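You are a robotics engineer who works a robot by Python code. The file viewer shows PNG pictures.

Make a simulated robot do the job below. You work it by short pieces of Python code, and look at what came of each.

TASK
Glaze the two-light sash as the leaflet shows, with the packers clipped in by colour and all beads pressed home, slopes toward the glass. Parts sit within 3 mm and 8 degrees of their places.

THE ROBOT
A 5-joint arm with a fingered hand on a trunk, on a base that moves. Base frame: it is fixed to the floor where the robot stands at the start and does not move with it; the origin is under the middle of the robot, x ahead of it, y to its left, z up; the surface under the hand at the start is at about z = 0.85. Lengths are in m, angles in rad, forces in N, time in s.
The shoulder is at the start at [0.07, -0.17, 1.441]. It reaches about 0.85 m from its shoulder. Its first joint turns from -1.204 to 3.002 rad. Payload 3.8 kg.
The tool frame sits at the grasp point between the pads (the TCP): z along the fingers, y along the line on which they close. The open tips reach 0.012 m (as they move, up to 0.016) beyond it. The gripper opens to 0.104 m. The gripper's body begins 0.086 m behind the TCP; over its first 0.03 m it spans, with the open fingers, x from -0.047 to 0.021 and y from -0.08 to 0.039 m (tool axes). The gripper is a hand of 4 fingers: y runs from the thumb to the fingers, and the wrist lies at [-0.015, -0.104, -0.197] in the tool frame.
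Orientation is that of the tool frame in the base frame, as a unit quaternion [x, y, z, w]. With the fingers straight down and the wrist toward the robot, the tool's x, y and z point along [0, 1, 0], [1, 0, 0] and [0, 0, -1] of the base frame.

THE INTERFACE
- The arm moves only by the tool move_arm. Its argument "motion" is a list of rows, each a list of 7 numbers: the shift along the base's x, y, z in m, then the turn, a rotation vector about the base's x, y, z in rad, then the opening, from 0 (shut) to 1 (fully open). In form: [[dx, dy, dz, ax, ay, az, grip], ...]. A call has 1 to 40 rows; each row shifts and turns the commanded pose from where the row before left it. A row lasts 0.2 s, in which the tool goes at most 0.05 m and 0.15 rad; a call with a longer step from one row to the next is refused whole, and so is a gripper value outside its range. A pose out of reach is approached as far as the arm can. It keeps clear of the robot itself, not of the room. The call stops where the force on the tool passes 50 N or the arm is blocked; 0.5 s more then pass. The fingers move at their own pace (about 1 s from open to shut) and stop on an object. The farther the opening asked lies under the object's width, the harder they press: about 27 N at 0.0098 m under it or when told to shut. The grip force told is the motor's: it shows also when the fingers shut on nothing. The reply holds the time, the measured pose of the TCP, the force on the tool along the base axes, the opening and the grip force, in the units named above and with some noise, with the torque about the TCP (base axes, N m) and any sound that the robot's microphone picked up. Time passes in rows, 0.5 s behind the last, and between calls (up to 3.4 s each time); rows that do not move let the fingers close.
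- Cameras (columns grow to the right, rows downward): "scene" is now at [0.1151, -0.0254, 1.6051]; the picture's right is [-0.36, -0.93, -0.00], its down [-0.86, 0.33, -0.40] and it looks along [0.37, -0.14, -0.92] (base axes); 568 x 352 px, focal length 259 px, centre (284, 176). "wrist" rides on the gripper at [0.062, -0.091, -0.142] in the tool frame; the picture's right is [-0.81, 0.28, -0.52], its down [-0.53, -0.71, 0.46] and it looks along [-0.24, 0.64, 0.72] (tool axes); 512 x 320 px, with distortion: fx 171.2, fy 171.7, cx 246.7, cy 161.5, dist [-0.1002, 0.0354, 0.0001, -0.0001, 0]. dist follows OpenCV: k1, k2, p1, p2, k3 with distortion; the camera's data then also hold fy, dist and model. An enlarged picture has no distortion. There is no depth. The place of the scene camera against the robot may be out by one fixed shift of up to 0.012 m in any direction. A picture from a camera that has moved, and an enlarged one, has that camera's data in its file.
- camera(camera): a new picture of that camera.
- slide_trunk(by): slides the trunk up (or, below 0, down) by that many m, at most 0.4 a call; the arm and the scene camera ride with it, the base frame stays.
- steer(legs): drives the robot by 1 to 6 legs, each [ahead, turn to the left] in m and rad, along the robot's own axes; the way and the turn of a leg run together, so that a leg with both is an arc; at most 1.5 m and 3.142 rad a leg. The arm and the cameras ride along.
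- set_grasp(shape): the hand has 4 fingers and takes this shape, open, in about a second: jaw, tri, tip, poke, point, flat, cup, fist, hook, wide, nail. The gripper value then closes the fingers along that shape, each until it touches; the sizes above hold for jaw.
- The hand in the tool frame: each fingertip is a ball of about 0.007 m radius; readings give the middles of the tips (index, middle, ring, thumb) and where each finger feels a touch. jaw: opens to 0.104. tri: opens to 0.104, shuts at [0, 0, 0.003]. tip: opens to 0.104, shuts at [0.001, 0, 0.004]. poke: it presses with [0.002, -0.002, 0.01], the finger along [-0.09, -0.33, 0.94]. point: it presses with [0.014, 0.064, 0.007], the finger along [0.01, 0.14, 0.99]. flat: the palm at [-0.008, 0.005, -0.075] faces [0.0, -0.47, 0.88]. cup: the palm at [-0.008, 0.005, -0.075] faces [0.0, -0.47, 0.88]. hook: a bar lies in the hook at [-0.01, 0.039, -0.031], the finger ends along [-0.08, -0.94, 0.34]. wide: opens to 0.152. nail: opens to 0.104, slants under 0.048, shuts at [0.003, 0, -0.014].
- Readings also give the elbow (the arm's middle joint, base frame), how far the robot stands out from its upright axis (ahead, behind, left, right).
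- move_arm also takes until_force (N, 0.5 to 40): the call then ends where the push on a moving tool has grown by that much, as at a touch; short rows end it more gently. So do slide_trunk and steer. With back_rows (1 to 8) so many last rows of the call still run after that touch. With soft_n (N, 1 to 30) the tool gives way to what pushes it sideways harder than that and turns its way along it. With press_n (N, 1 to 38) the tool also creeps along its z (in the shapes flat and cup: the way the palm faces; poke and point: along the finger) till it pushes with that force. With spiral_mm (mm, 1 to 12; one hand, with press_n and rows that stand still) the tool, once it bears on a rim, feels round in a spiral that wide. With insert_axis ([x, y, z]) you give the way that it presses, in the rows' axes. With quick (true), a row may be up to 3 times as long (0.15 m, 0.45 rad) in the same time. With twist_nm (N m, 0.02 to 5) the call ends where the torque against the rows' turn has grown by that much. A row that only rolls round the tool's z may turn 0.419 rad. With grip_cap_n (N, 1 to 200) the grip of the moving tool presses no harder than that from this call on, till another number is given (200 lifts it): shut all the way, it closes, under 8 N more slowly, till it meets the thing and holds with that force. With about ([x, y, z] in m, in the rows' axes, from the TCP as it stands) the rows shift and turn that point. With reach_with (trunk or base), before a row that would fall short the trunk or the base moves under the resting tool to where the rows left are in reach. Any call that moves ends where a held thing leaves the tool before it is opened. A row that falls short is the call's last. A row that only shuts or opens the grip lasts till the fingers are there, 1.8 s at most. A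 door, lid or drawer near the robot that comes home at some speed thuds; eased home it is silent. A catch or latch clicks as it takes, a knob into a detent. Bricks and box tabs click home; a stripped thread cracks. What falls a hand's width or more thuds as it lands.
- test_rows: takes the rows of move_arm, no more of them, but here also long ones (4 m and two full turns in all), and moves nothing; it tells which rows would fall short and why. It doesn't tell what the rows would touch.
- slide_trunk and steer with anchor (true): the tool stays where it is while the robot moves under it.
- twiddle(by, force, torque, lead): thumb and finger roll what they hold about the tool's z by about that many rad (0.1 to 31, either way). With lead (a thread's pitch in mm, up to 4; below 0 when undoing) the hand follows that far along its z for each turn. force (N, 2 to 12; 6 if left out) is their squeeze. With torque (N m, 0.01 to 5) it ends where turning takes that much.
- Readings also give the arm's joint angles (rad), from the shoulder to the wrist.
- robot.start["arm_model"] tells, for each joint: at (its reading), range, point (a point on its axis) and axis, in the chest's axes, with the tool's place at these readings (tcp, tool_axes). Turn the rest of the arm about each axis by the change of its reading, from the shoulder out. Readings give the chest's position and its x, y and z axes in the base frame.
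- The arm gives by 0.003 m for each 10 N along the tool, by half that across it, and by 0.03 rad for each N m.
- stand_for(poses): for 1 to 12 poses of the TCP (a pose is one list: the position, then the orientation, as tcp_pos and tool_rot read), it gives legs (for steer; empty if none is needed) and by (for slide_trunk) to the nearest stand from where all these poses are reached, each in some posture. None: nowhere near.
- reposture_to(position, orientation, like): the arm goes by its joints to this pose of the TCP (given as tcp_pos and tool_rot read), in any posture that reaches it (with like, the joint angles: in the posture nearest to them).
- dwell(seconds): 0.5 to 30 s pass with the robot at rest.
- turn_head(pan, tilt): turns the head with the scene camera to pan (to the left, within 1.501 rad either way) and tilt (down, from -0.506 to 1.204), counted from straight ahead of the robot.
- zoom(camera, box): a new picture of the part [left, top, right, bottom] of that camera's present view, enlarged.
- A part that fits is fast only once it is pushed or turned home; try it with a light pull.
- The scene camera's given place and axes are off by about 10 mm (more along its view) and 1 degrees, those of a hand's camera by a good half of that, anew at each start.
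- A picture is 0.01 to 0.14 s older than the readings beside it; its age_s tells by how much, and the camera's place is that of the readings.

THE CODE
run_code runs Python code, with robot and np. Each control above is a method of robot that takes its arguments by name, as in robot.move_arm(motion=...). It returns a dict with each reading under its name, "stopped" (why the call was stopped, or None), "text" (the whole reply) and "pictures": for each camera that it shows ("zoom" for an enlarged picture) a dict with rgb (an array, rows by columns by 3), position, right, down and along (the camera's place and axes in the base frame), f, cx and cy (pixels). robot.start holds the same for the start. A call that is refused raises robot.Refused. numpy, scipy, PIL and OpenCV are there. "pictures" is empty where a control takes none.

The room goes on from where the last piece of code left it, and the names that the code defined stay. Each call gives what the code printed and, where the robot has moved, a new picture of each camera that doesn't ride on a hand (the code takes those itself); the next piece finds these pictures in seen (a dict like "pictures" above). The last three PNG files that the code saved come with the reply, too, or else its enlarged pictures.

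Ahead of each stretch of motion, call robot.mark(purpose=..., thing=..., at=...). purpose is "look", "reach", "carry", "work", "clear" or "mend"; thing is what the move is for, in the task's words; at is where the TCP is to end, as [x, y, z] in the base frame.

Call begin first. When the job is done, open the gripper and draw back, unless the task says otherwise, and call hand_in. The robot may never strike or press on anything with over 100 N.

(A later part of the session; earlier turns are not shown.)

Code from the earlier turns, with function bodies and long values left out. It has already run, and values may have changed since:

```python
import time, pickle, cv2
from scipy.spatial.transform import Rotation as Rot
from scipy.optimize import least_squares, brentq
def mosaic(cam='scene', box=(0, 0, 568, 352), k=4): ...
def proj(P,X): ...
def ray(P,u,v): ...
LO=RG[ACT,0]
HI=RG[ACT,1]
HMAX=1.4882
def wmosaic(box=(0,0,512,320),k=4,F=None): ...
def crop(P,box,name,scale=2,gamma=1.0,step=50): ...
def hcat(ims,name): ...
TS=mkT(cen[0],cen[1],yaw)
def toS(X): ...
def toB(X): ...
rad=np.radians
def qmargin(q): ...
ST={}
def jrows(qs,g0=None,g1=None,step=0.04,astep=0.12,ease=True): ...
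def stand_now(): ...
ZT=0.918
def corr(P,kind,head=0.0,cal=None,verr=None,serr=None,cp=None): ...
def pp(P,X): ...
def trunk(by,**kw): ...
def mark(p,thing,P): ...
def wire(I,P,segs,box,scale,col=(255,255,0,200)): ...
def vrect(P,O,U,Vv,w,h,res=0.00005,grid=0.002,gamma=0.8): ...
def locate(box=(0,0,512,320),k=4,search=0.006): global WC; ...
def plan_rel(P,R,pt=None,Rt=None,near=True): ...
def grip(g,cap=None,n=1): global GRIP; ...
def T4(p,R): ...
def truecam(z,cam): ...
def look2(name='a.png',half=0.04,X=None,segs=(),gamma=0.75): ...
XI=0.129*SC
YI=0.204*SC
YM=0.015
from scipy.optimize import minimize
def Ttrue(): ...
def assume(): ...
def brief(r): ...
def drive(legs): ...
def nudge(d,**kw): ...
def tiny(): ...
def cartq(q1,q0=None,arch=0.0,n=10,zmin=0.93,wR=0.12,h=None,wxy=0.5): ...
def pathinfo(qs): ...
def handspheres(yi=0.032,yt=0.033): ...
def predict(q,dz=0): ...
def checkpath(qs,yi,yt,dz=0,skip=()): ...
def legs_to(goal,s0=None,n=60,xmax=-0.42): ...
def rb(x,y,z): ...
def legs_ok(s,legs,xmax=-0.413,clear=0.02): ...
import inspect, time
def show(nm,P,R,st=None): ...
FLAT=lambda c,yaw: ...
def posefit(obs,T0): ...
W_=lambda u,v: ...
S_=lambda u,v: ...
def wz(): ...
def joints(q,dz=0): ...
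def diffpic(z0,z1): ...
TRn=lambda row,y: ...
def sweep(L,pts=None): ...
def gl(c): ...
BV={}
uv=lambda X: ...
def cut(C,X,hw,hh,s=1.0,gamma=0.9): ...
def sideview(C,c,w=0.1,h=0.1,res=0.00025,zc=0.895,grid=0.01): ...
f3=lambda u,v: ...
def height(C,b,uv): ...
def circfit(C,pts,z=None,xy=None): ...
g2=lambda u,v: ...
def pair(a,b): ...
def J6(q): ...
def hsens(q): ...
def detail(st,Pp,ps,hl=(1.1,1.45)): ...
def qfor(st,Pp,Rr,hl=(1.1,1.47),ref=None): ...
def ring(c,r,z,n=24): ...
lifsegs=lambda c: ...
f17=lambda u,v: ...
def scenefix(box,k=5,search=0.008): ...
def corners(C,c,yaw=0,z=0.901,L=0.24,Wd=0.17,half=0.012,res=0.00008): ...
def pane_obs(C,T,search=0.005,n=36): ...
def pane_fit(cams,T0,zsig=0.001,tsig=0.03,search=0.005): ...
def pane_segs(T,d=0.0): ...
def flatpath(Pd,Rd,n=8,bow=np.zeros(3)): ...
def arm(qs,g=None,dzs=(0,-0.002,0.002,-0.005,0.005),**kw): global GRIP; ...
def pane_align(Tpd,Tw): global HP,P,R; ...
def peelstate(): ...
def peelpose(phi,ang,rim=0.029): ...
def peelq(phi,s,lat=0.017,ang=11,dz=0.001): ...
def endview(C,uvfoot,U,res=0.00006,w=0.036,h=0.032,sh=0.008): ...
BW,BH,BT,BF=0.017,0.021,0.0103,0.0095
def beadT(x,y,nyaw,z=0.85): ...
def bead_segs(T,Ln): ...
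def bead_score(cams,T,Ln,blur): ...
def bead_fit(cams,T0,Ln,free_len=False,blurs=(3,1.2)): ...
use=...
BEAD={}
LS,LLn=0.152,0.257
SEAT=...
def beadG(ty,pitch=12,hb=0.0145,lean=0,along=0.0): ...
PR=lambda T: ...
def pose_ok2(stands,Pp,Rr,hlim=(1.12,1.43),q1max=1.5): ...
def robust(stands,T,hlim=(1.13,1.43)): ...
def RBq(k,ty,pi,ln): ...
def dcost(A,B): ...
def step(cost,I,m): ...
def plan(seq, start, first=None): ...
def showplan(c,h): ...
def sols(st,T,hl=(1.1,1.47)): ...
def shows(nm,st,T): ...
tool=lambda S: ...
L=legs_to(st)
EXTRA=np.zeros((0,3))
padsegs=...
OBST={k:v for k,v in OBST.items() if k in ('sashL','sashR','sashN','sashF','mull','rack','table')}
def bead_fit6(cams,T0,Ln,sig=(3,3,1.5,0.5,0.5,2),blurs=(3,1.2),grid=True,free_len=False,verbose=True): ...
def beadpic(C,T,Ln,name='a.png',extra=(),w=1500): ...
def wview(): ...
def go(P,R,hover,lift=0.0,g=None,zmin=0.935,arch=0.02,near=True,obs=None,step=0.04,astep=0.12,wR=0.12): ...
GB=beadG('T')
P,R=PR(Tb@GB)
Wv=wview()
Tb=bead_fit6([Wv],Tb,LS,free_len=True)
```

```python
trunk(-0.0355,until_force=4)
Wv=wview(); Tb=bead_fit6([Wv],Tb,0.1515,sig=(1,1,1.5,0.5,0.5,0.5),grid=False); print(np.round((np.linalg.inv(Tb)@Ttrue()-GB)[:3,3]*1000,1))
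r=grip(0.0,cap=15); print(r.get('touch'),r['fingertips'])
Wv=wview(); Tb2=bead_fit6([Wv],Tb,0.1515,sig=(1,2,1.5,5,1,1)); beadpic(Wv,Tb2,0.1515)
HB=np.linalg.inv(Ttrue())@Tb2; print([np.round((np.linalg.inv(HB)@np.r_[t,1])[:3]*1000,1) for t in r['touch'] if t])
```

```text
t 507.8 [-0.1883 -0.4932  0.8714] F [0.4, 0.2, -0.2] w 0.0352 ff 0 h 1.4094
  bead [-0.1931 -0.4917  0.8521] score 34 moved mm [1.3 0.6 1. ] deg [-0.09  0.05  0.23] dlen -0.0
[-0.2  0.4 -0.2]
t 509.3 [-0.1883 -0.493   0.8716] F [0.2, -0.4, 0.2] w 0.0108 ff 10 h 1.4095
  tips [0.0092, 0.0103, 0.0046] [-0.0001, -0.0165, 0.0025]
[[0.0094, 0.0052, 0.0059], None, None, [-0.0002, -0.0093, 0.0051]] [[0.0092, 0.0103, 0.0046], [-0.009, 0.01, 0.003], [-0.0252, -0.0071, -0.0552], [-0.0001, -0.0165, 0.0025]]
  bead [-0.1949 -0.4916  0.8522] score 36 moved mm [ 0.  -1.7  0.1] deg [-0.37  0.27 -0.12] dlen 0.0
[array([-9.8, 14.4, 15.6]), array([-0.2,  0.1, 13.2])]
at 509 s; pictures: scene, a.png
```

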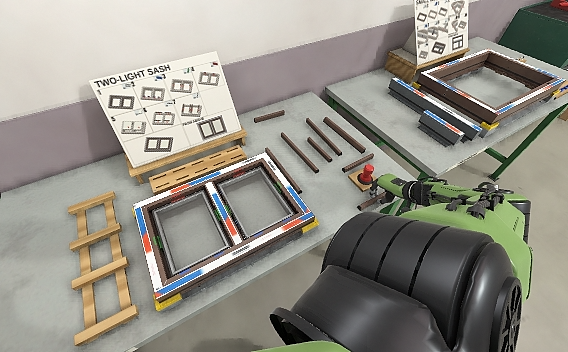

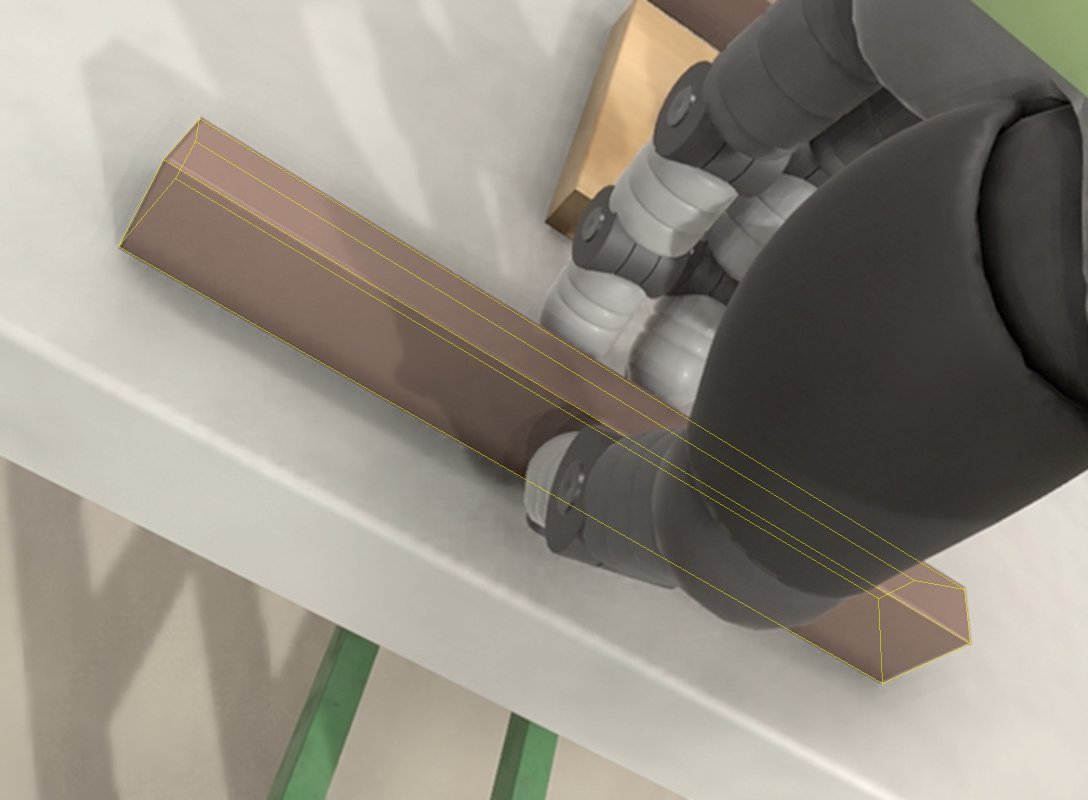

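```python
mark('carry','short bead',(SEAT['NR']@GB)[:3,3])
r=trunk(0.025); print(r.get('touch'),r['fingertips'])
Wv=wview(); Tb2=bead_fit6([Wv],Ttrue()@HB,0.1515,sig=(1,2,1.5,8,3,3)); beadpic(Wv,Tb2,0.1515)
HB=np.linalg.inv(Ttrue())@Tb2; print([np.round((np.linalg.inv(HB)@np.r_[t,1])[:3]*1000,1) for t in r['touch'] if t]); print(np.round(np.degrees(Rot.from_matrix(Tb[:3,:3].T@Tb2[:3,:3]).as_rotvec()),1))
```

```text
t 510.3 [-0.1888 -0.4929  0.8951] F [-0.5, -0.6, -0.6] w 0.0083 ff 14 h 1.4329
[[0.0088, 0.0061, 0.0048], [-0.0087, 0.0058, 0.0051], None, [0.0001, -0.0067, 0.0043]] [[0.0092, 0.0103, 0.0046], [-0.0083, 0.01, 0.0028], [-0.025, -0.0076, -0.0639], [0.0003, -0.0117, 0.0033]]
  bead [-0.195  -0.4919  0.8757] score 48 moved mm [-0.1  0.9  0.3] deg [-2.64  1.14 -0.01] dlen -0.0
[array([-9.1, 14.1, 16.7]), array([ 8.4, 13.9, 16.8]), array([-0.3,  1.6, 14. ])]
[-3.2  1.5 -0.2]
at 510 s; pictures: scene, a.png
```

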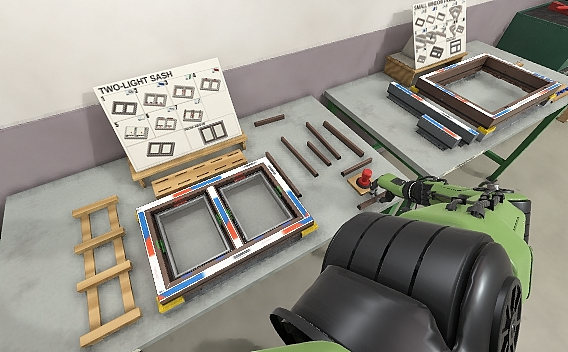

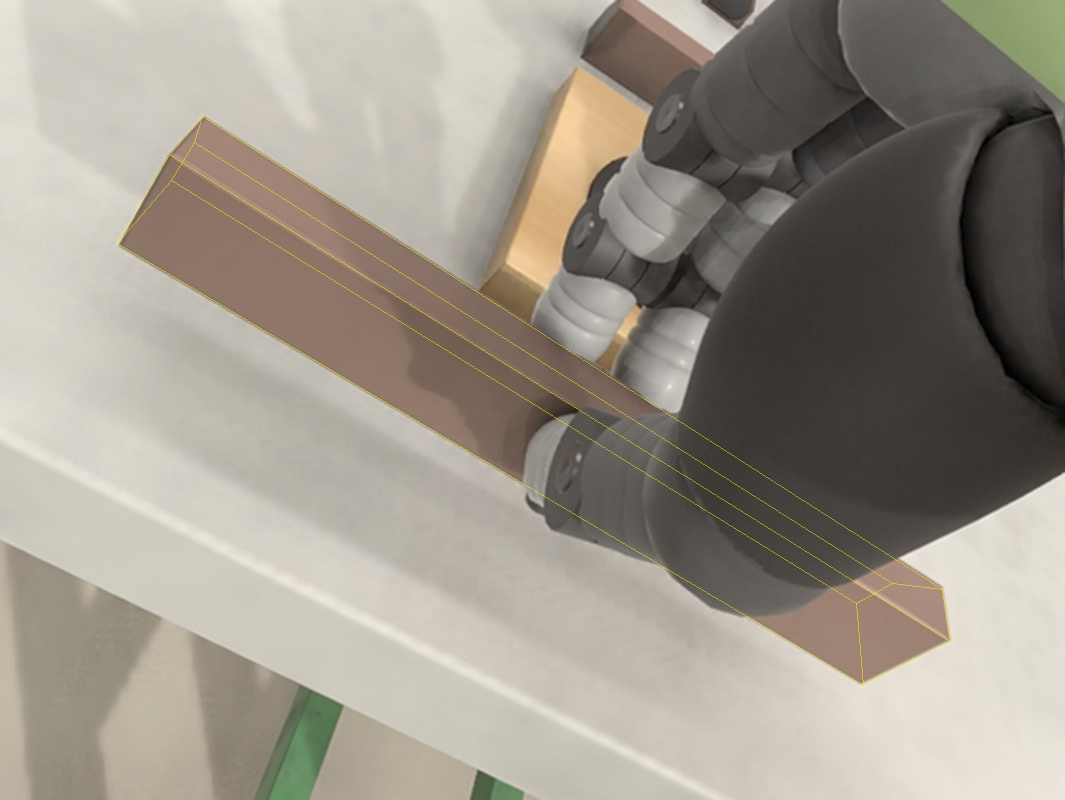

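```python
HELD=np.zeros((0,3))
def held(Hb,Ln): return np.array([(Hb@[a,b,0,1])[:3] for a in np.linspace(-Ln/2,Ln/2,7) for b in (0,BW)])
ONTABLE=set(BEAD)-{'S3'}; SEATED=[]
def obstacles():
    O=dict(OBST)
    for k in ONTABLE:
        X=np.array([a for s in bead_segs(*BEAD[k]) for a in s]); O[k]=(X.min(0),X.max(0))
    for k in SEATED:
        X=np.array([a for s in bead_segs(SEAT[k],LS if k[0] in 'NF' else LLn) for a in s]); O[k]=(X.min(0),X.max(0))
    O['panes']=([-0.12,-0.2,0.88],[0.12,0.2,0.905]); return O
def pathclear(qs,dz=0,yi=0.025,yt=0.025):
    O=obstacles(); _,QQ=jrows([ST['q']]+list(qs),step=0.015,ease=False); S,nm=handspheres(yi,yt); S=np.r_[S,np.c_[HELD,np.zeros(len(HELD))]]; nm=nm+['held']*len(HELD); worst={}
    for i,q in enumerate(QQ):
        p,Rr=predict(q,dz); X=p+S[:,:3]@Rr.T; J=joints(q,dz); X=np.r_[X,np.linspace(J[2],J[3],6)]; rr=np.r_[S[:,3],np.full(6,0.06)]; nn=nm+['arm']*6
        for k,(lo,hi) in O.items():
            d=np.linalg.norm(np.maximum(np.maximum(np.array(lo)-X,X-np.array(hi)),0),axis=1)-rr; j=d.argmin()
            if d[j]<0.025 and (k not in worst or d[j]*1000<worst[k][0]): worst[k]=(round(float(d[j])*1000,1),nn[j],'%d/%d'%(i,len(QQ)-1))
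    return worst
def go(P,R,hover,lift=0.0,g=None,zmin=0.935,arch=0.02,near=True,step=0.04,astep=0.12,wR=0.12,minc=12,dry=False,q=None):
    global EXTRA
    if q is None: q,dh=plan_rel(P,R,near=near)
    else: q,dh=q
    up=max(lift,dh+hover); h1=ST['cp'][2]+dh
    assert ST['cp'][2]+up<HMAX-0.002,(ST['cp'][2]+up)
    EXTRA=HELD[[0,1,-2,-1]] if len(HELD) else np.zeros((0,3))
    try: qs=cartq(q,arch=arch,zmin=zmin,h=ST['cp'][2]+up,wR=wR); print('  path:',pathinfo(qs),'+%.3f'%up,'h %.3f'%h1,np.round(q,2))
    finally: EXTRA=np.zeros((0,3))
    cl=pathclear(qs,up); print('  clear',cl)
    if dry: return qs
    assert all(v[0]>minc for v in cl.values())
    if abs(up)>0.003: trunk(up)
    arm(qs,g=g,step=step,astep=astep); d=h1+hover-ST['cp'][2]
    if abs(d)>0.004: trunk(d)
def seatpose(k,off=0.001): return SEAT[k]@T4([0,off,0],np.eye(3))
HELD=held(HB,LS); Tsb=seatpose('NR'); P,R=PR(Tsb@np.linalg.inv(HB))
k_=sols(stand_now(),T4(P,R)); print([(round(h,3),np.round(q,2)) for h,q in k_])
go(P,R,0.022,near=False,arch=0.05,zmin=0.945,step=0.035,astep=0.1)
locate((0,0,512,320)); Tb2=bead_fit6([WC],Ttrue()@HB,0.1515,sig=(1,1,1,3,1.5,1.5)); HB=np.linalg.inv(Ttrue())@Tb2
def berr(Tb,Ts):
    D=np.linalg.inv(Ts)@Tb; rv=np.degrees(Rot.from_matrix(D[:3,:3]).as_rotvec()); print('  bead vs seat: along %.1f, off wall %.1f, up %.1f mm; roll %.1f pitch %.2f yaw %.2f'%(*(D[:3,3]*1000),*rv)); return np.r_[D[:3,3],rv]
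berr(Tb2,SEAT['NR']); beadpic(WC,Tb2,0.1515,extra=bead_segs(SEAT['NR'],LS))
```

```text
[(np.float64(1.279), array([-0.5 ,  0.97,  2.39, -1.14,  1.12]))]
  path: rows 14, lowest 0.874, highest TCP 1.083, most tilt 16 deg +0.000 h 1.276 [-0.52  1.02  2.4  -1.14  1.17]
  clear {'table': (22.6, 'held', '0/31'), 'lifter': (6.9, 'held', '5/31'), 'sashR': (20.1, 'held', '14/31'), 'sashN': (20.1, 'held', '14/31')}
Traceback (most recent call last):
  File "code226", line 37, in <module>
    go(P,R,0.022,near=False,arch=0.05,zmin=0.945,step=0.035,astep=0.1)
    ~~^^^^^^^^^^^^^^^^^^^^^^^^^^^^^^^^^^^^^^^^^^^^^^^^^^^^^^^^^^^^^^^^
  File "code226", line 30, in go
    assert all(v[0]>minc for v in cl.values())
           ~~~^^^^^^^^^^^^^^^^^^^^^^^^^^^^^^^^
AssertionError
at 510 s; pictures: none, as the robot has not moved
```

```python
def plan_bead(Tdes,q0=None,wroll=0.3,wz=0.05,dh0=None):
    """joints that bring the held bead over Tdes; the height is left to the trunk"""
    q0=ST['q'] if q0 is None else q0; Di=np.linalg.inv(Tdes)
    def D(q): return Di@T4(*predict(q))@HB
    z0=D(q0)[2,3] if dh0 is None else -dh0
    def res(q):
        d=D(q); rv=np.degrees(Rot.from_matrix(d[:3,:3]).as_rotvec()); return np.r_[d[:2,3]*1000*3,rv*[wroll,1.5,6],(d[2,3]-z0)*1000*wz,20*np.minimum(np.minimum(q-LO,HI-q)-0.08,0)]
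    q=least_squares(res,np.clip(q0,LO+.021,HI-.021),bounds=(LO+.02,HI-.02)).x; d=D(q)
    print('  plan: err mm',np.round(d[:2,3]*1000,1),'deg',np.round(np.degrees(Rot.from_matrix(d[:3,:3]).as_rotvec()),1),'dh %.4f'%-d[2,3],'s %.1f'%hsens(q)[0]); return q,-d[2,3]
def berr(Tb,Ts):
    D=np.linalg.inv(Ts)@Tb; rv=np.degrees(Rot.from_matrix(D[:3,:3]).as_rotvec()); print('  bead vs seat: along %.1f, off wall %.1f, up %.1f mm; roll %.1f pitch %.2f yaw %.2f'%(*(D[:3,3]*1000),*rv)); return np.r_[D[:3,3],rv]
def nominal(T):
    h,q=max(sols(stand_now(),T),key=lambda u:qmargin(u[1])); return q
qd=plan_bead(Tsb,nominal(SEAT['NR']@GB))
qs=go(P,R,0.022,q=qd,lift=0.04,arch=0.05,zmin=0.95,dry=True); tiny()
```

```text
plan: err mm [0. 0.] deg [-3.5  0.1  0. ] dh -0.0840 s 1.8
  path: rows 12, lowest 0.874, highest TCP 1.009, most tilt 12 deg +0.040 h 1.349 [-0.46  0.74  2.21 -1.01  0.89]
  clear {'lifter': (13.1, 'held', '5/28')}
at 510 s; pictures: a.png
```

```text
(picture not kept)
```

```python
go(P,R,0.022,q=qd,lift=0.046,arch=0.055,zmin=0.955,step=0.03,astep=0.1)
def measure(k,Ln,sig=(1,1,1,3,1.5,1.5),pic=True,grid=True):
    global HB
    locate((0,0,512,320)); Tb2=bead_fit6([WC],Ttrue()@HB,Ln,sig=sig,grid=grid); HB=np.linalg.inv(Ttrue())@Tb2; e=berr(Tb2,SEAT[k])
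    if pic: beadpic(WC,Tb2,Ln,extra=bead_segs(SEAT[k],Ln))
    return e
e=measure('NR',0.1515); print(ST.get('touch'))
```

```text
path: rows 12, lowest 0.874, highest TCP 1.009, most tilt 12 deg +0.046 h 1.349 [-0.46  0.74  2.21 -1.01  0.89]
  clear {'lifter': (16.2, 'held', '5/28')}
t 511.5 [-0.1887 -0.4922  0.9408] F [0.6, 0.0, 0.0] w 0.0084 ff 15 h 1.4806
t 514.9 [-0.1201 -0.1101  1.0562] F [-0.1, -0.5, -0.7] w 0.0086 ff 15 h 1.4796
t 516.7 [-0.1212 -0.1106  0.9476] F [0.1, 0.3, -0.5] w 0.0085 ff 15 h 1.3676
true TCP [-0.1198 -0.1085  0.9464] n 192 med 0.05, fix mm [ 0.5  1.  -0.4] mrad [-0.4  0.6 -1.5] sd [0.2 0.2 0.3]
  bead [-0.1286 -0.11    0.9272] score 44 moved mm [ 1.  -0.6  0.3] deg [-0.2  -0.85 -0.91] dlen 0.0
  bead vs seat: along 0.7, off wall -0.4, up 22.7 mm; roll -3.5 pitch -0.81 yaw -0.74
[[0.0073, 0.0053, 0.0057], [-0.0082, 0.0053, 0.0052], None, [0.0005, -0.0067, 0.0038]]
at 517 s; pictures: scene, a.png
```

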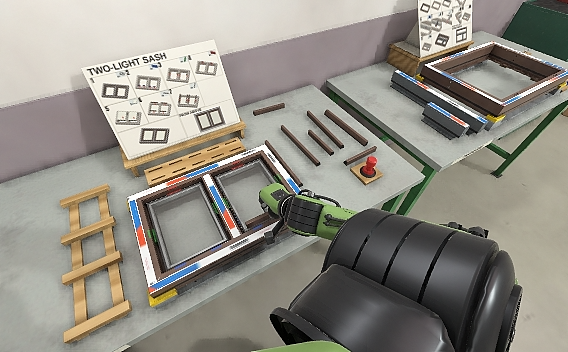

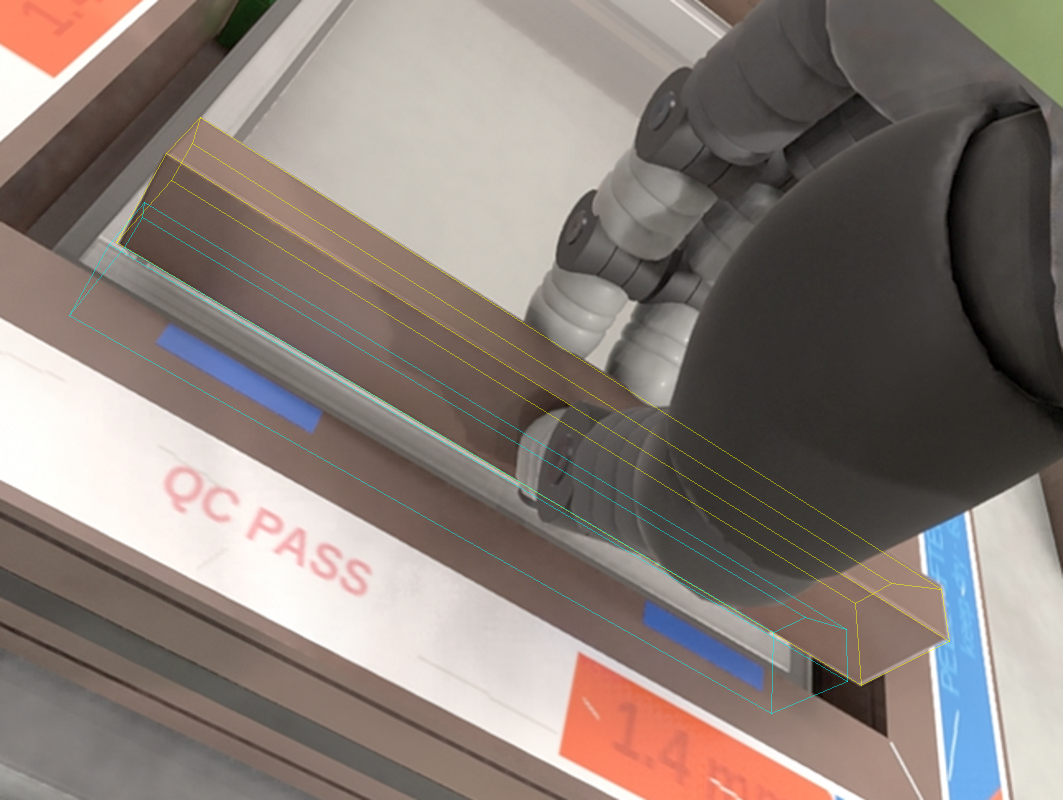

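```python
def scenebox(X,pad=25):
    raw=corr(robot.camera(camera='scene')['pictures']['scene'],'s',ST['th']); uv=proj(raw,toB(np.array(X)))
    return (max(uv[:,0].min()-pad,0),max(uv[:,1].min()-pad,0),min(uv[:,0].max()+pad,568),min(uv[:,1].max()+pad,352))
SASHC=[[a*0.164,b*0.2385,ZT] for a in (-1,1) for b in (-1,1)]
def sview(pad=8): return scenefix(scenebox(SASHC,pad),k=6)
SV=sview(); Tb2=bead_fit6([WC,SV],Ttrue()@HB,0.1515,sig=(1,1,1.5,3,1.5,1.5)); berr(Tb2,SEAT['NR'])
hcat([beadpic(SV,Tb2,0.1515,None,w=800),beadpic(WC,Tb2,0.1515,None,w=900)],'a.png')
```

```text
scene fix n 348 med 0.02, fix mm [ 0.3  0.4 -0.7] mrad [ 0.6 -0.5 -0.5] sd [0.8 1.1 0.9]
  bead [-0.1271 -0.1097  0.9263] score 83 moved mm [-0.2  0.3 -0.4] deg [ 4.   -0.14 -0.98] dlen 0.0
  bead vs seat: along 0.4, off wall 1.1, up 21.8 mm; roll 0.5 pitch -1.01 yaw -1.68
at 517 s; pictures: a.png
```

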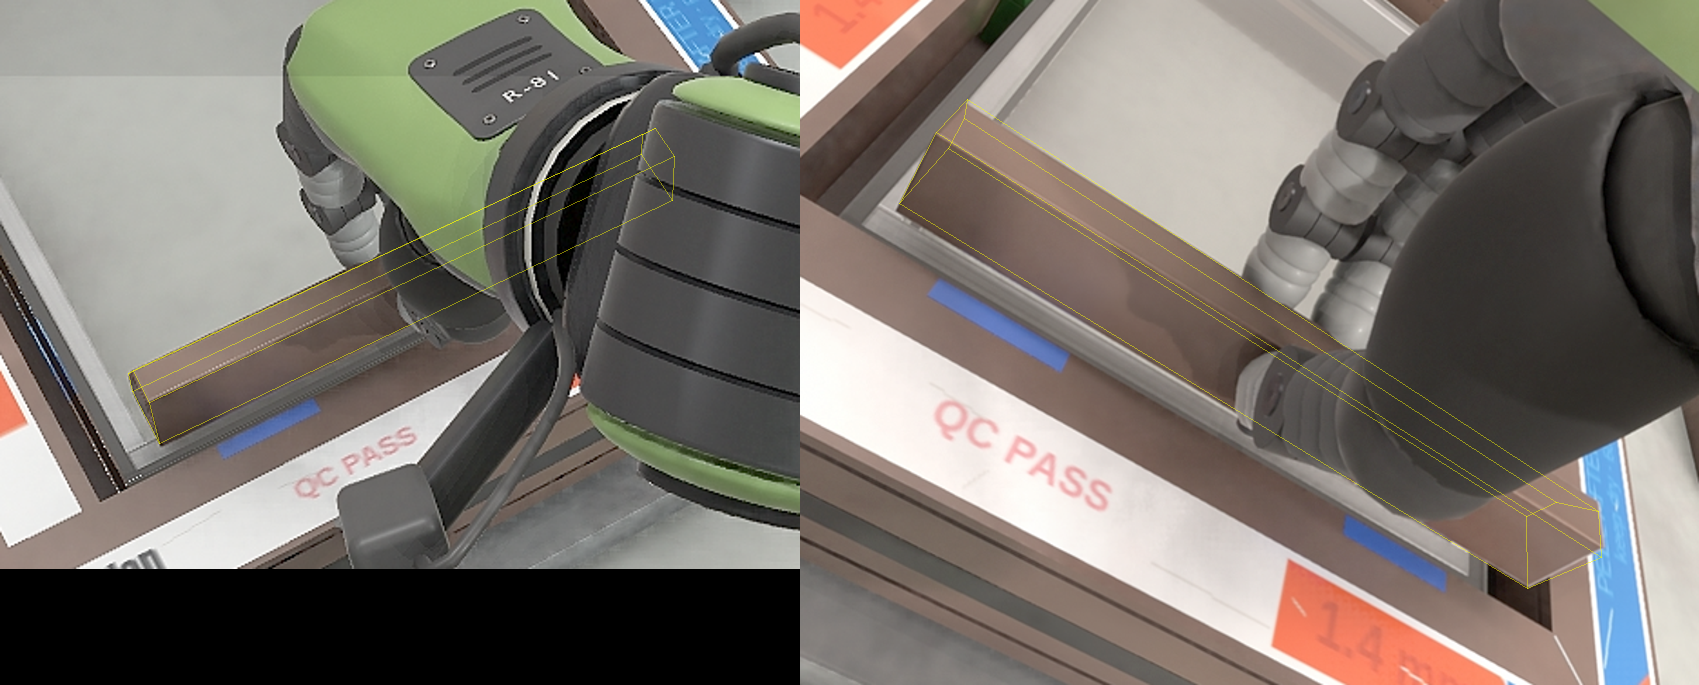

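```python
SEC=np.array([BW,BH,BT,BF])
def bprof(s=None):
    w,h,t,f=SEC if s is None else s; return np.array([(0,0),(0,h),(t,h),(w,f),(w,0)])
def bead_edges(cam,Ln,s=None):
    """visible edges: (a, b, point on the bead's side or None, count)"""
    Pf=bprof(s); nrm=[(-1,0),(0,1),(0.864,0.504),(1,0),(0,-1)]; cv=[np.dot(nrm[i],cam[1:]-Pf[i])/np.linalg.norm(cam[1:]-Pf[i]) for i in range(5)]; vis=[c>0 for c in cv]; E=[]
    for i in range(5):
        if not(vis[i] or vis[i-1]): continue
        if vis[i] and vis[i-1] and min(cv[i],cv[i-1])<0.12: continue
        j=i if cv[i]>cv[i-1] else (i-1)%5; mid=(Pf[j]+Pf[(j+1)%5])/2
        E.append((('L',i),np.array([0,*mid]),int(Ln/0.005)))
    for sg in (1,-1):
        for i in range(5):
            if cam[0]*sg>Ln/2:
                if not vis[i] and cv[i]<-0.1 and abs(cam[0])-Ln/2>0.02: E.append((('E',i,sg),None,4))
            elif cv[i]>0.2: E.append((('E',i,sg),None,5))
    return E
def eline(k,Ln,s=None):
    Pf=bprof(s)
    if k[0]=='L': return np.array([-Ln/2,*Pf[k[1]]]),np.array([Ln/2,*Pf[k[1]]])
    return np.array([k[2]*Ln/2,*Pf[k[1]]]),np.array([k[2]*Ln/2,*Pf[(k[1]+1)%5]])
def bead_obs(C,T,Ln,rmm,s=None):
    if 'Gs' not in C: C['Gs']=cv2.GaussianBlur(np.asarray(C['rgb']).astype(np.float32),(0,0),0.8)
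    G_=C['Gs']; Hh,Ww=G_.shape[:2]; cam=(np.linalg.inv(T)@np.r_[toS(C['position']),1])[:3]; W=lambda X:pp(C,toB(X@T[:3,:3].T+T[:3,3])); out=[]
    f=lambda u:cv2.remap(G_,(u[...,0]-0.5).astype(np.float32),(u[...,1]-0.5).astype(np.float32),cv2.INTER_LINEAR)
    for k,mid,m in bead_edges(cam,Ln,s):
        a,b=eline(k,Ln,s); X=a+np.outer(np.linspace(0.03,0.97,m) if k[0]=='L' else np.linspace(0.2,0.8,m),b-a); uv=W(X); d=W(X+(b-a)*1e-3)-uv; d/=np.linalg.norm(d,axis=1)[:,None]; nn=np.c_[d[:,1],-d[:,0]]
        Xi=np.c_[X[:,0],np.tile(mid[1:],(m,1))] if k[0]=='L' else X*[1-0.006/Ln,1,1]; ci=f(W(Xi)[None])[0]
        pxmm=C['f']/np.linalg.norm(X-cam,axis=1)/1000
        for i in range(m):
            R_=max(rmm*pxmm[i],2.0)
            if not(R_+6<uv[i,0]<Ww-R_-6 and R_+6<uv[i,1]<Hh-R_-6): continue
            if not(ci[i,0]>ci[i,2]*1.10 and ci[i,0]>ci[i,1]*1.06 and ci[i,0]<ci[i,1]*1.6): continue
            t=np.arange(-R_-2,R_+2.01,0.25); pr=f(uv[i]+t[:,None,None]*nn[i]+np.linspace(-1.5,1.5,4)[None,:,None]*d[i]).mean(1)
            g=np.linalg.norm(pr[8:]-pr[:-8],axis=1); tt=t[4:-4]; j=np.argmax(np.minimum(g,60+0.2*g)*np.exp(-0.5*(tt/R_)**2))
            while 0<j<len(g)-1 and max(g[j-1],g[j+1])>g[j]: j+=1 if g[j+1]>g[j-1] else -1
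            if g[j]<11 or j in (0,len(g)-1): continue
            w=np.maximum(g[max(j-4,0):j+5]-0.6*g[j],0); out.append((C,k,uv[i]+nn[i]*np.sum(w*tt[max(j-4,0):j+5])/w.sum(),min(g[j]/30,1)))
    return out
def bead_lsq(cams,T0,Ln,sig=(2,2,1.5,4,1.5,1.5),lsig=0.0,ssig=0.0,rs=(2.0,1.0,0.5),verbose=True):
    c=np.array([0,0.006,0.017]); sg=np.r_[np.array(sig[:3])*1e-3,rad(np.array(sig[3:],float)),max(lsig,1e-3)*1e-3,np.full(4,max(ssig,1e-3)*1e-3)]
    TT=lambda x:T0@T4(c+x[:3],Rot.from_rotvec(x[3:6]).as_matrix())@T4(-c,np.eye(3)); u=np.zeros(11)
    for rmm in rs:
        x=u*sg; ob=sum([bead_obs(C,TT(x),Ln+x[6],rmm,SEC+x[7:]) for C in cams],[]); keys=sorted({o[1] for o in ob}); ki=np.array([keys.index(o[1]) for o in ob])
        O=np.array([toS(o[0]['position']) for o in ob]); Dv=np.array([TS[:3,:3].T@ray(o[0],*o[2]) for o in ob]); wt=np.array([o[3]*(0.4 if o[1][0]=='L' else 0.7) for o in ob])
        def dist(u):
            x=u*sg; T=TT(x); Lr=np.array([eline(k,Ln+x[6],SEC+x[7:]) for k in keys])@T[:3,:3].T+T[:3,3]; A=Lr[ki,0]; n_=np.cross(Dv,Lr[ki,1]-A); return np.sum(n_*(A-O),1)/np.linalg.norm(n_,axis=1)
        sc=max(rmm*0.25,0.15)*1e-3
        def res(u): e=dist(u)/sc; return np.r_[wt*np.sign(e)*np.sqrt(np.log1p(e*e))*sc/0.00015,u]
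        s=least_squares(res,u); u=s.x
    x=u*sg; T=TT(x); sd=np.sqrt(np.diag(np.linalg.inv(s.jac.T@s.jac)))*sg; e=dist(u)
    if verbose: print('  bead',np.round(T[:3,3],4),'n',[sum(o[0] is C for o in ob) for C in cams],'med %.2f'%(1000*np.median(np.abs(e))),'moved',np.round(x[:3]*1000,1),np.round(np.degrees(x[3:6]),2),'sd',np.round(sd[:3]*1000,1),np.round(np.degrees(sd[3:6]),2),('len %.1f(%.1f)'%((Ln+x[6])*1e3,sd[6]*1e3) if lsig else ''),(np.round((SEC+x[7:])*1e3,1) if ssig else ''))
    global LASTOB; LASTOB=(ob,e); return T
print('on the bench, scene views')
for k in ('S1','S2','L2','L3','L4'):
    cams=use[k]+[BV['b5']]; bead_lsq(cams,BEAD[k][0],LS if k[0]=='S' else LLn,sig=(2,2,1,0.1,0.05,1),lsig=2,ssig=1)
print('in hand'); 
for T0 in (Ttrue()@HB,Tb2):
    for cams in ([WC],[WC,SV]): berr(bead_lsq(cams,T0,0.1515),SEAT['NR'])
tiny()
```

```text
on the bench, scene views
  bead [ 0.1189 -0.4585  0.8506] n [102, 104, 106] med 0.08 moved [ 0.4 -0.9  0.6] [-0.02 -0.    0.69] sd [0.2 0.1 0.2] [0.1  0.05 0.06] len 151.2(0.3) [16.7 21.9 10.4  9.7]
  bead [-0.0273 -0.558   0.8484] n [101, 135, 64] med 0.05 moved [ 1.1  0.7 -1.6] [-0.01  0.    0.05] sd [0.2 0.1 0.2] [0.1  0.05 0.05] len 152.2(0.3) [15.5 21.3 11.1  9.1]
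  bead [ 0.1524 -0.3777  0.8484] n [165, 165, 165] med 0.03 moved [-0.5  0.7 -1.6] [-0.04 -0.    0.23] sd [0.2 0.2 0.3] [0.1  0.05 0.03] len 256.9(0.2) [17.2 22.1 10.4  8.9]
  bead [ 0.1813 -0.5219  0.8506] n [165, 167, 169] med 0.08 moved [ 0.5 -1.1  0.6] [-0.03 -0.01 -0.03] sd [0.2 0.1 0.2] [0.1  0.05 0.04] len 256.4(0.3) [16.9 21.9 10.4  9.5]
  bead [ 0.1458 -0.6218  0.8504] n [169, 156, 173] med 0.07 moved [-0.3  0.7  0.4] [ 0.01  0.01 -0.04] sd [0.1 0.2 0.2] [0.1  0.05 0.05] len 256.4(0.2) [17.7 21.8 10.4  9.6]
in hand
  bead [-0.1287 -0.1102  0.9274] n [82] med 0.07 moved [ 0.2 -0.2  0.3] [0.12 0.21 0.33] sd [0.2 0.5 0.4] [0.56 0.44 0.44]  
  bead vs seat: along 0.9, off wall -0.5, up 22.9 mm; roll -3.4 pitch -0.59 yaw -0.41
  bead [-0.1273 -0.1099  0.9261] n [78, 49] med 0.21 moved [-0.4  1.4 -1.1] [-0.21 -1.25 -0.92] sd [0.1 0.2 0.2] [0.49 0.24 0.21]  
  bead vs seat: along 0.6, off wall 0.9, up 21.6 mm; roll -3.7 pitch -2.09 yaw -1.62
  bead [-0.1286 -0.1102  0.9273] n [82] med 0.08 moved [ 0.4 -0.3  0.5] [-3.89  0.21  1.15] sd [0.2 0.4 0.5] [0.55 0.46 0.42]  
  bead vs seat: along 0.9, off wall -0.4, up 22.8 mm; roll -3.4 pitch -0.75 yaw -0.56
  bead [-0.1273 -0.1099  0.926 ] n [78, 49] med 0.20 moved [-0.2  1.  -0.8] [-4.17 -1.18  0.06] sd [0.1 0.2 0.3] [0.49 0.24 0.2 ]  
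  bead vs seat: along 0.6, off wall 0.9, up 21.5 mm; roll -3.7 pitch -2.13 yaw -1.67
at 517 s; pictures: a.png
```

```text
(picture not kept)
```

```python
BH,BT=0.0219,0.0104; SEC=np.array([BW,BH,BT,BF]); BPROF=bprof(); LS,LLn=0.1515,0.2565
for k in BEAD: BEAD[k]=(BEAD[k][0],LS if k[0]=='S' else LLn)
def measure(k,sig=(2,2,1.5,4,1.5,1.5),pic=True,scene=False):
    global HB,SV
    Ln=LS if k[0] in 'NF' else LLn
    locate((0,0,512,320)); cams=[WC]
    if scene: SV=sview(); cams.append(SV)
    Tb2=bead_lsq(cams,Ttrue()@HB,Ln,sig=sig); HB=np.linalg.inv(Ttrue())@Tb2; e=berr(Tb2,SEAT[k])
    if pic: beadpic(WC,Tb2,Ln,extra=bead_segs(SEAT[k],Ln))
    return e
Tb2=bead_lsq([WC],Ttrue()@HB,LS); HB=np.linalg.inv(Ttrue())@Tb2; berr(Tb2,SEAT['NR'])
q,dh=plan_bead(seatpose('NR',0.0018),wz=0.3); arm([q],step=0.003)
mark('work','short bead',(SEAT['NR']@np.linalg.inv(HB))[:3,3])
r=trunk(dh+0.004,until_force=3); print(r.get('touch'))
e=measure('NR')
```

```text
bead [-0.1274 -0.1101  0.9258] n [81] med 0.06 moved [-0.1  0.7 -1.2] [ 1.74 -0.42 -0.15] sd [0.2 0.5 0.4] [0.56 0.46 0.44]  
  bead vs seat: along 0.8, off wall 0.8, up 21.3 mm; roll -1.7 pitch -1.25 yaw -0.86
  plan: err mm [-0.  0.] deg [-1.  0.  0.] dh -0.0213 s 2.4
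t 517.8 [-0.1209 -0.1084  0.9474] F [0.9, 0.8, -0.4] w 0.0085 ff 15 h 1.3678
t 519.6 [-0.1198 -0.1091  0.9326] F [0.5, -0.3, 0.5] w 0.0087 ff 15 h 1.3540 the force on the tool changed by as much as was asked; the c
[[0.0073, 0.0068, 0.0053], [-0.009, 0.005, 0.0043], None, [0.0003, -0.0077, 0.0048]]
true TCP [-0.1184 -0.108   0.9323] n 185 med 0.04, fix mm [ 0.6  1.  -0.6] mrad [ 0.2 -0.3 -1.2] sd [0.2 0.2 0.2]
  bead [-0.1233 -0.1092  0.9107] n [74] med 0.22 moved [-0.3  0.9 -0.3] [ 5.16 -1.31 -0.56] sd [0.3 0.7 0.7] [0.74 0.82 0.64]  
  bead vs seat: along -0.1, off wall 4.9, up 6.2 mm; roll 4.1 pitch -1.26 yaw -0.93
at 520 s; pictures: scene, a.png
```

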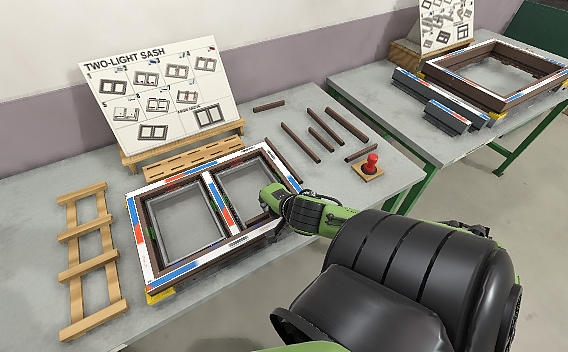

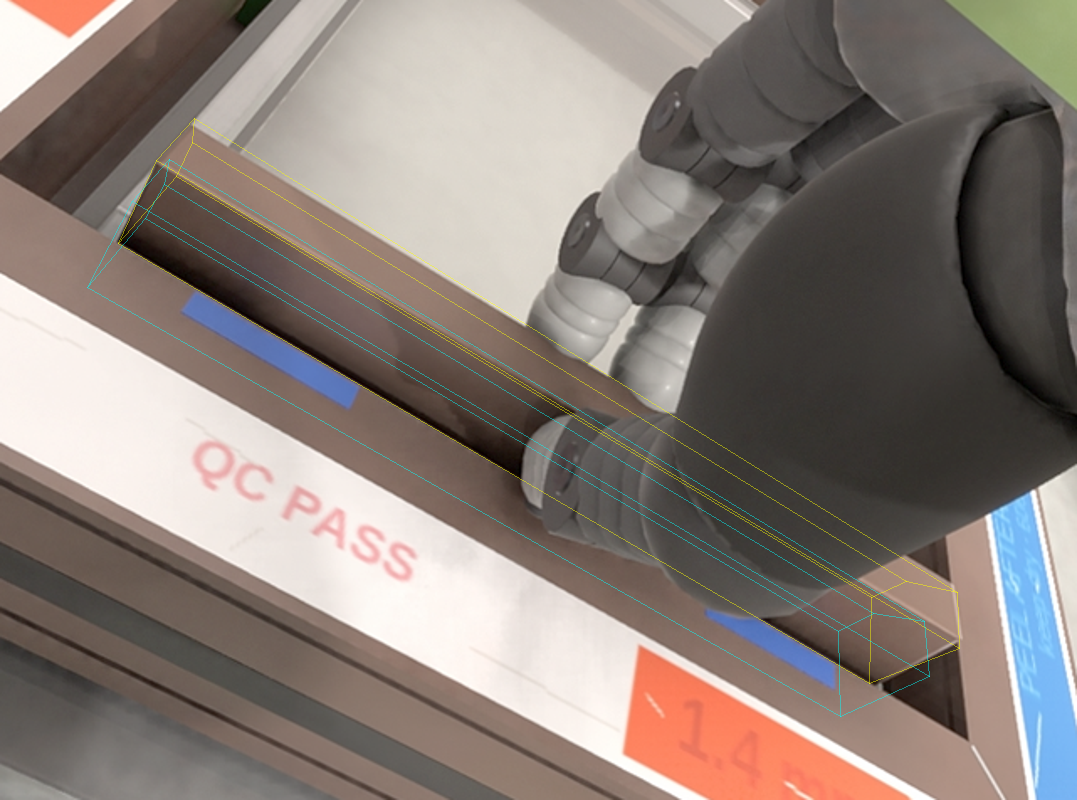

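```python
_bo=bead_obs
def hidden(C,X):
    c=toS(C['position']); 
    if X[2]>=ZT: return False
    Y=X+(c-X)*(ZT-X[2])/(c[2]-X[2]); m=0.0012
    return abs(Y[0])<0.17 and abs(Y[1])<0.245 and not(abs(Y[0])<XI-m and YM+m<abs(Y[1])<YI-m)
src=inspect.getsource(bead_obs).replace("            R_=max(","            if hidden(C,(T@np.r_[X[i],1])[:3]): continue\n            R_=max(")
exec(src)
HB=np.linalg.inv(Ttrue())@bead_lsq([WC],SEAT['NR']@T4([0,0.0022,0.007],np.eye(3)),LS); berr(Ttrue()@HB,SEAT['NR'])
nudge([-0.002,0,0.0003]); 
r=grip(0.2,cap=200); print(r.get('heard'))
trunk(0.018)
locate((0,0,512,320)); Tb2=bead_lsq([WC],SEAT['NR']@T4([0,0.0005,0.001],np.eye(3)),LS,sig=(2,2,2,3,1,1),rs=(2.5,1.2,0.5)); berr(Tb2,SEAT['NR']); beadpic(WC,Tb2,LS,extra=bead_segs(SEAT['NR'],LS))
```

```text
bead [-0.1263 -0.1096  0.9117] n [56] med 0.09 moved [ 0.2  0.6 -0.1] [-3.08 -0.09  0.69] sd [0.3 0.7 0.7] [0.84 0.69 0.72]  
  bead vs seat: along 0.3, off wall 1.8, up 7.2 mm; roll -3.1 pitch -0.09 yaw 0.69
  nudge turns by 0.16 deg
t 520.3 [-0.1211 -0.1083  0.9336] F [-0.2, -0.1, 0.4] w 0.0087 ff 14 h 1.3540
t 521.7 [-0.1216 -0.1094  0.9345] F [0.2, -0.7, 3.0] w 0.0218 ff 0 h 1.3541
  tips [0.0093, 0.0161, 0.0036] [0.0004, -0.0197, 0.0031]
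None
t 522.7 [-0.1228 -0.1084  0.9495] F [0.1, 0.2, 0.4] w 0.0206 ff 0 h 1.3732
true TCP [-0.1202 -0.1073  0.9497] n 215 med 0.05, fix mm [-1.2  0.8 -0.2] mrad [ 0.5  0.4 -1.1] sd [0.2 0.2 0.2]
  bead [-0.1256 -0.1079  0.9061] n [50] med 0.02 moved [-1.1  1.9  0.7] [ 0.81  0.65 -0.64] sd [0.2 0.6 0.6] [1.07 0.64 0.53]  
  bead vs seat: along -1.4, off wall 2.6, up 1.6 mm; roll 0.8 pitch 0.65 yaw -0.64
at 523 s; pictures: scene, a.png
```

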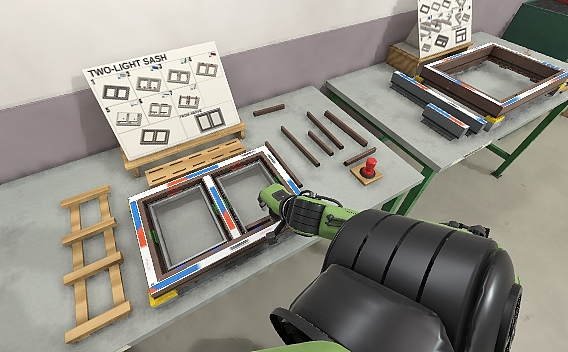

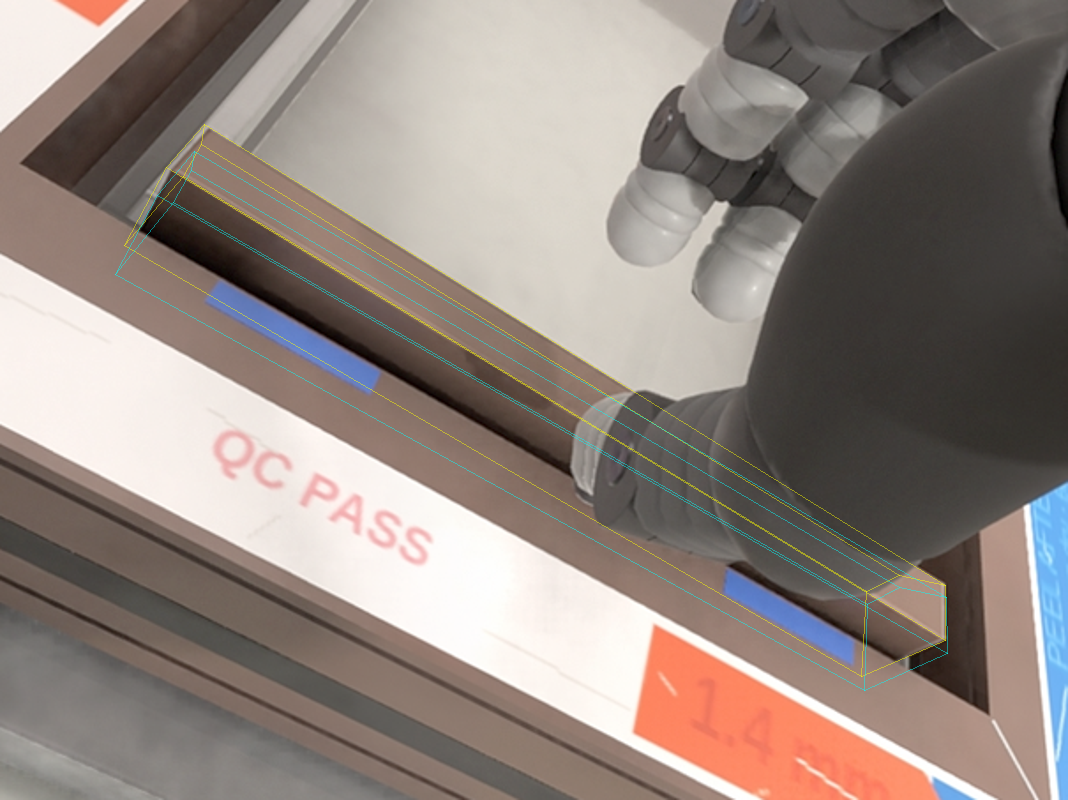

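```python
SV=sview(); 
Ta=bead_lsq([SV],Tb2,LS,sig=(2,2,3,3,0.5,0.5)); berr(Ta,SEAT['NR'])
Ta=bead_lsq([SV,WC],Tb2,LS,sig=(2,2,3,3,0.5,0.5)); berr(Ta,SEAT['NR'])
ye=(Ta@[-LS/2,0,0,1])[1]
a=vrect(SV,[-XI+0.008,ye,0.916],[1,0,0],[0,0,1],0.04,0.04,res=0.00007,grid=0.002,gamma=0.6)
c=proj(SV,toB([-XI+0.008,ye,0.916])); b=crop(SV,(int(c[0]-70),int(c[1]-60),int(c[0]+90),int(c[1]+55)),None,5,0.6,0)
hcat([a,b],'a.png')
```

```text
scene fix n 349 med 0.02, fix mm [ 0.5  0.4 -0.4] mrad [ 0.8 -0.3 -0.5] sd [0.8 1.1 0.9]
  bead [-0.1249 -0.1081  0.9065] n [36] med 0.03 moved [0.2 0.3 0.5] [ 1.29  0.05 -0.16] sd [0.3 1.3 2.3] [0.45 0.44 0.29]  
  bead vs seat: along -1.2, off wall 3.3, up 2.0 mm; roll 2.1 pitch 0.69 yaw -0.80
  bead [-0.124  -0.1085  0.9047] n [39, 51] med 0.05 moved [ 0.5  1.1 -1.2] [ 1.49 -0.62 -0.55] sd [0.1 0.2 0.3] [0.39 0.24 0.17]  
  bead vs seat: along -0.8, off wall 4.2, up 0.2 mm; roll 2.3 pitch 0.03 yaw -1.20
at 523 s; pictures: a.png
```

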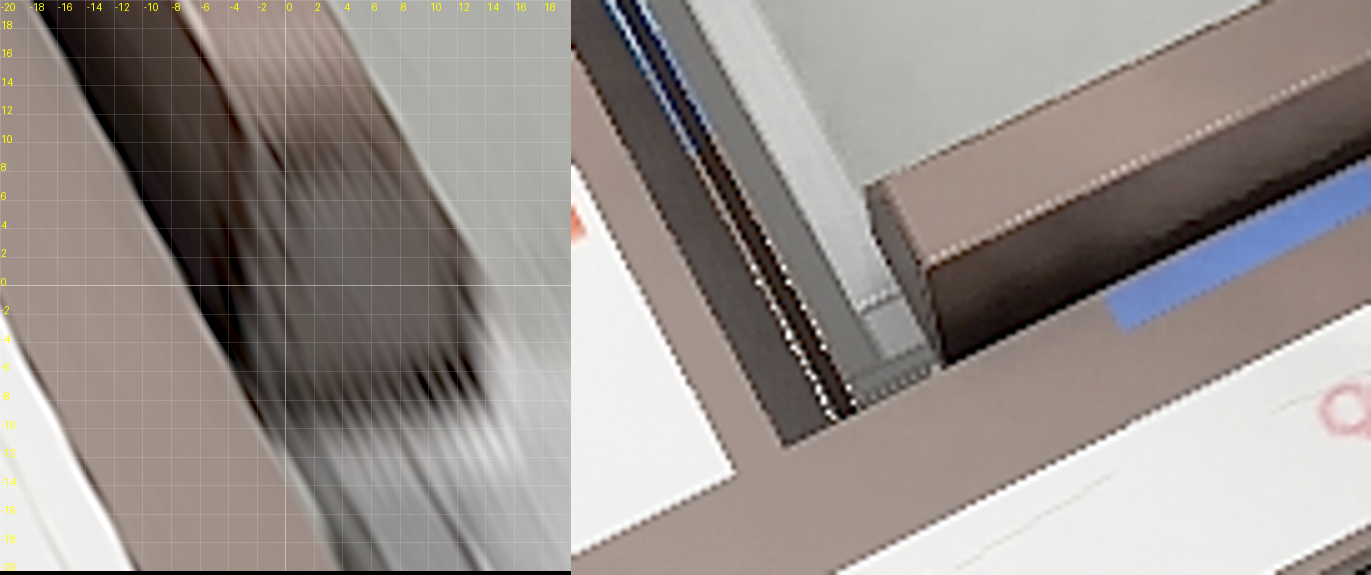

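```python
mark('work','short bead',[-0.104,-0.109,0.918])
r=brief(robot.set_grasp(shape='poke')); print(r['fingertips']); assume()
PKB=np.array(r['fingertips'][0])
def ballpath(pts,ball=None,w=(1,1,0.5),Rk=None):
    ball=PKB if ball is None else ball; qs=[]; q=ST['q']; Rk=ST['Rt'] if Rk is None else Rk
    for X in pts:
        def res(q):
            p,Rr=predict(q); return np.r_[(p+Rr@ball-X)*100,Rot.from_matrix(Rr@Rk.T).as_rotvec()*w,5*np.minimum(np.minimum(q-LO,HI-q)-0.08,0)]
        q=least_squares(res,np.clip(q,LO+.021,HI-.021),bounds=(LO+.02,HI-.02)).x; qs.append(q)
    print('  turn at the end',np.round(np.degrees(Rot.from_matrix(predict(q)[1]@ST['Rt'].T).as_rotvec()),1),np.round(q,2)); return qs
ballnow=lambda:ST['pt']+ST['Rt']@PKB
bl_=lambda k,a,n,u:(SEAT[k]@[a,n,u,1])[:3]
print(ballnow())
qs=ballpath([bl_('NR',0,0.024,0.039),bl_('NR',0,0.035,0.027),bl_('NR',0,0.036,0.014)]); tiny()
```

```text
t 524.3 [-0.1208 -0.1094  0.9512] F [0.0, -1.0, 0.1] w 0.0000 ff 0 h 1.3732
[[0.0008, 0.0056, 0.0059], [-0.0091, -0.0042, -0.042], [-0.0245, -0.0082, -0.0496], [0.0103, -0.0004, -0.04]]
[-0.1147 -0.1071  0.9468]
  turn at the end [-0.2 -0.4 -0.8] [-0.4   0.66  2.07 -0.9   0.82]
at 524 s; pictures: scene, a.png
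```

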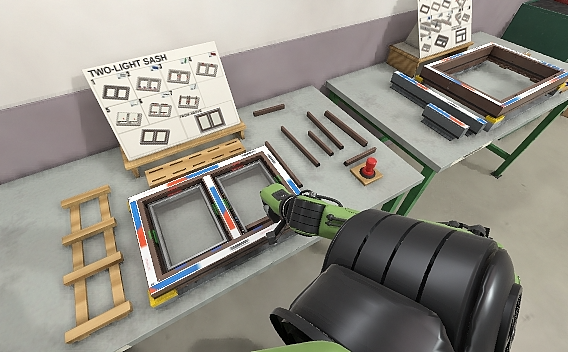

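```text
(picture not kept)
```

```python
GRIP=1.0
r=arm(qs,step=0.012); PKB=np.array(r['fingertips'][0]); print(PKB)
locate((0,0,512,320)); print((np.linalg.inv(SEAT['NR'])@np.r_[ballnow(),1])[:3])
SV=sview(); c=proj(SV,toB([-XI+0.015,-0.09,0.916])); crop(SV,(int(c[0]-200),int(c[1]-190),int(c[0]+200),int(c[1]+130)),'a.png',2.5,0.7,0)
```

```text
t 525.6 [-0.0982 -0.112   0.9236] F [0.8, -0.6, 0.1] w 0.0000 ff 0 h 1.3732
[0.0022 0.0011 0.0036]
true TCP [-0.0973 -0.11    0.9225] n 163 med 0.05, fix mm [ 0.5 -0.2 -0.3] mrad [-0.1  0.6 -2.1] sd [0.2 0.2 0.2]
[-0.0015  0.0328  0.0147]
scene fix n 342 med 0.02, fix mm [ 0.7  0.6 -0.8] mrad [ 0.5 -0.5 -0.4] sd [0.8 1.1 0.9]
at 526 s; pictures: scene, a.png
```

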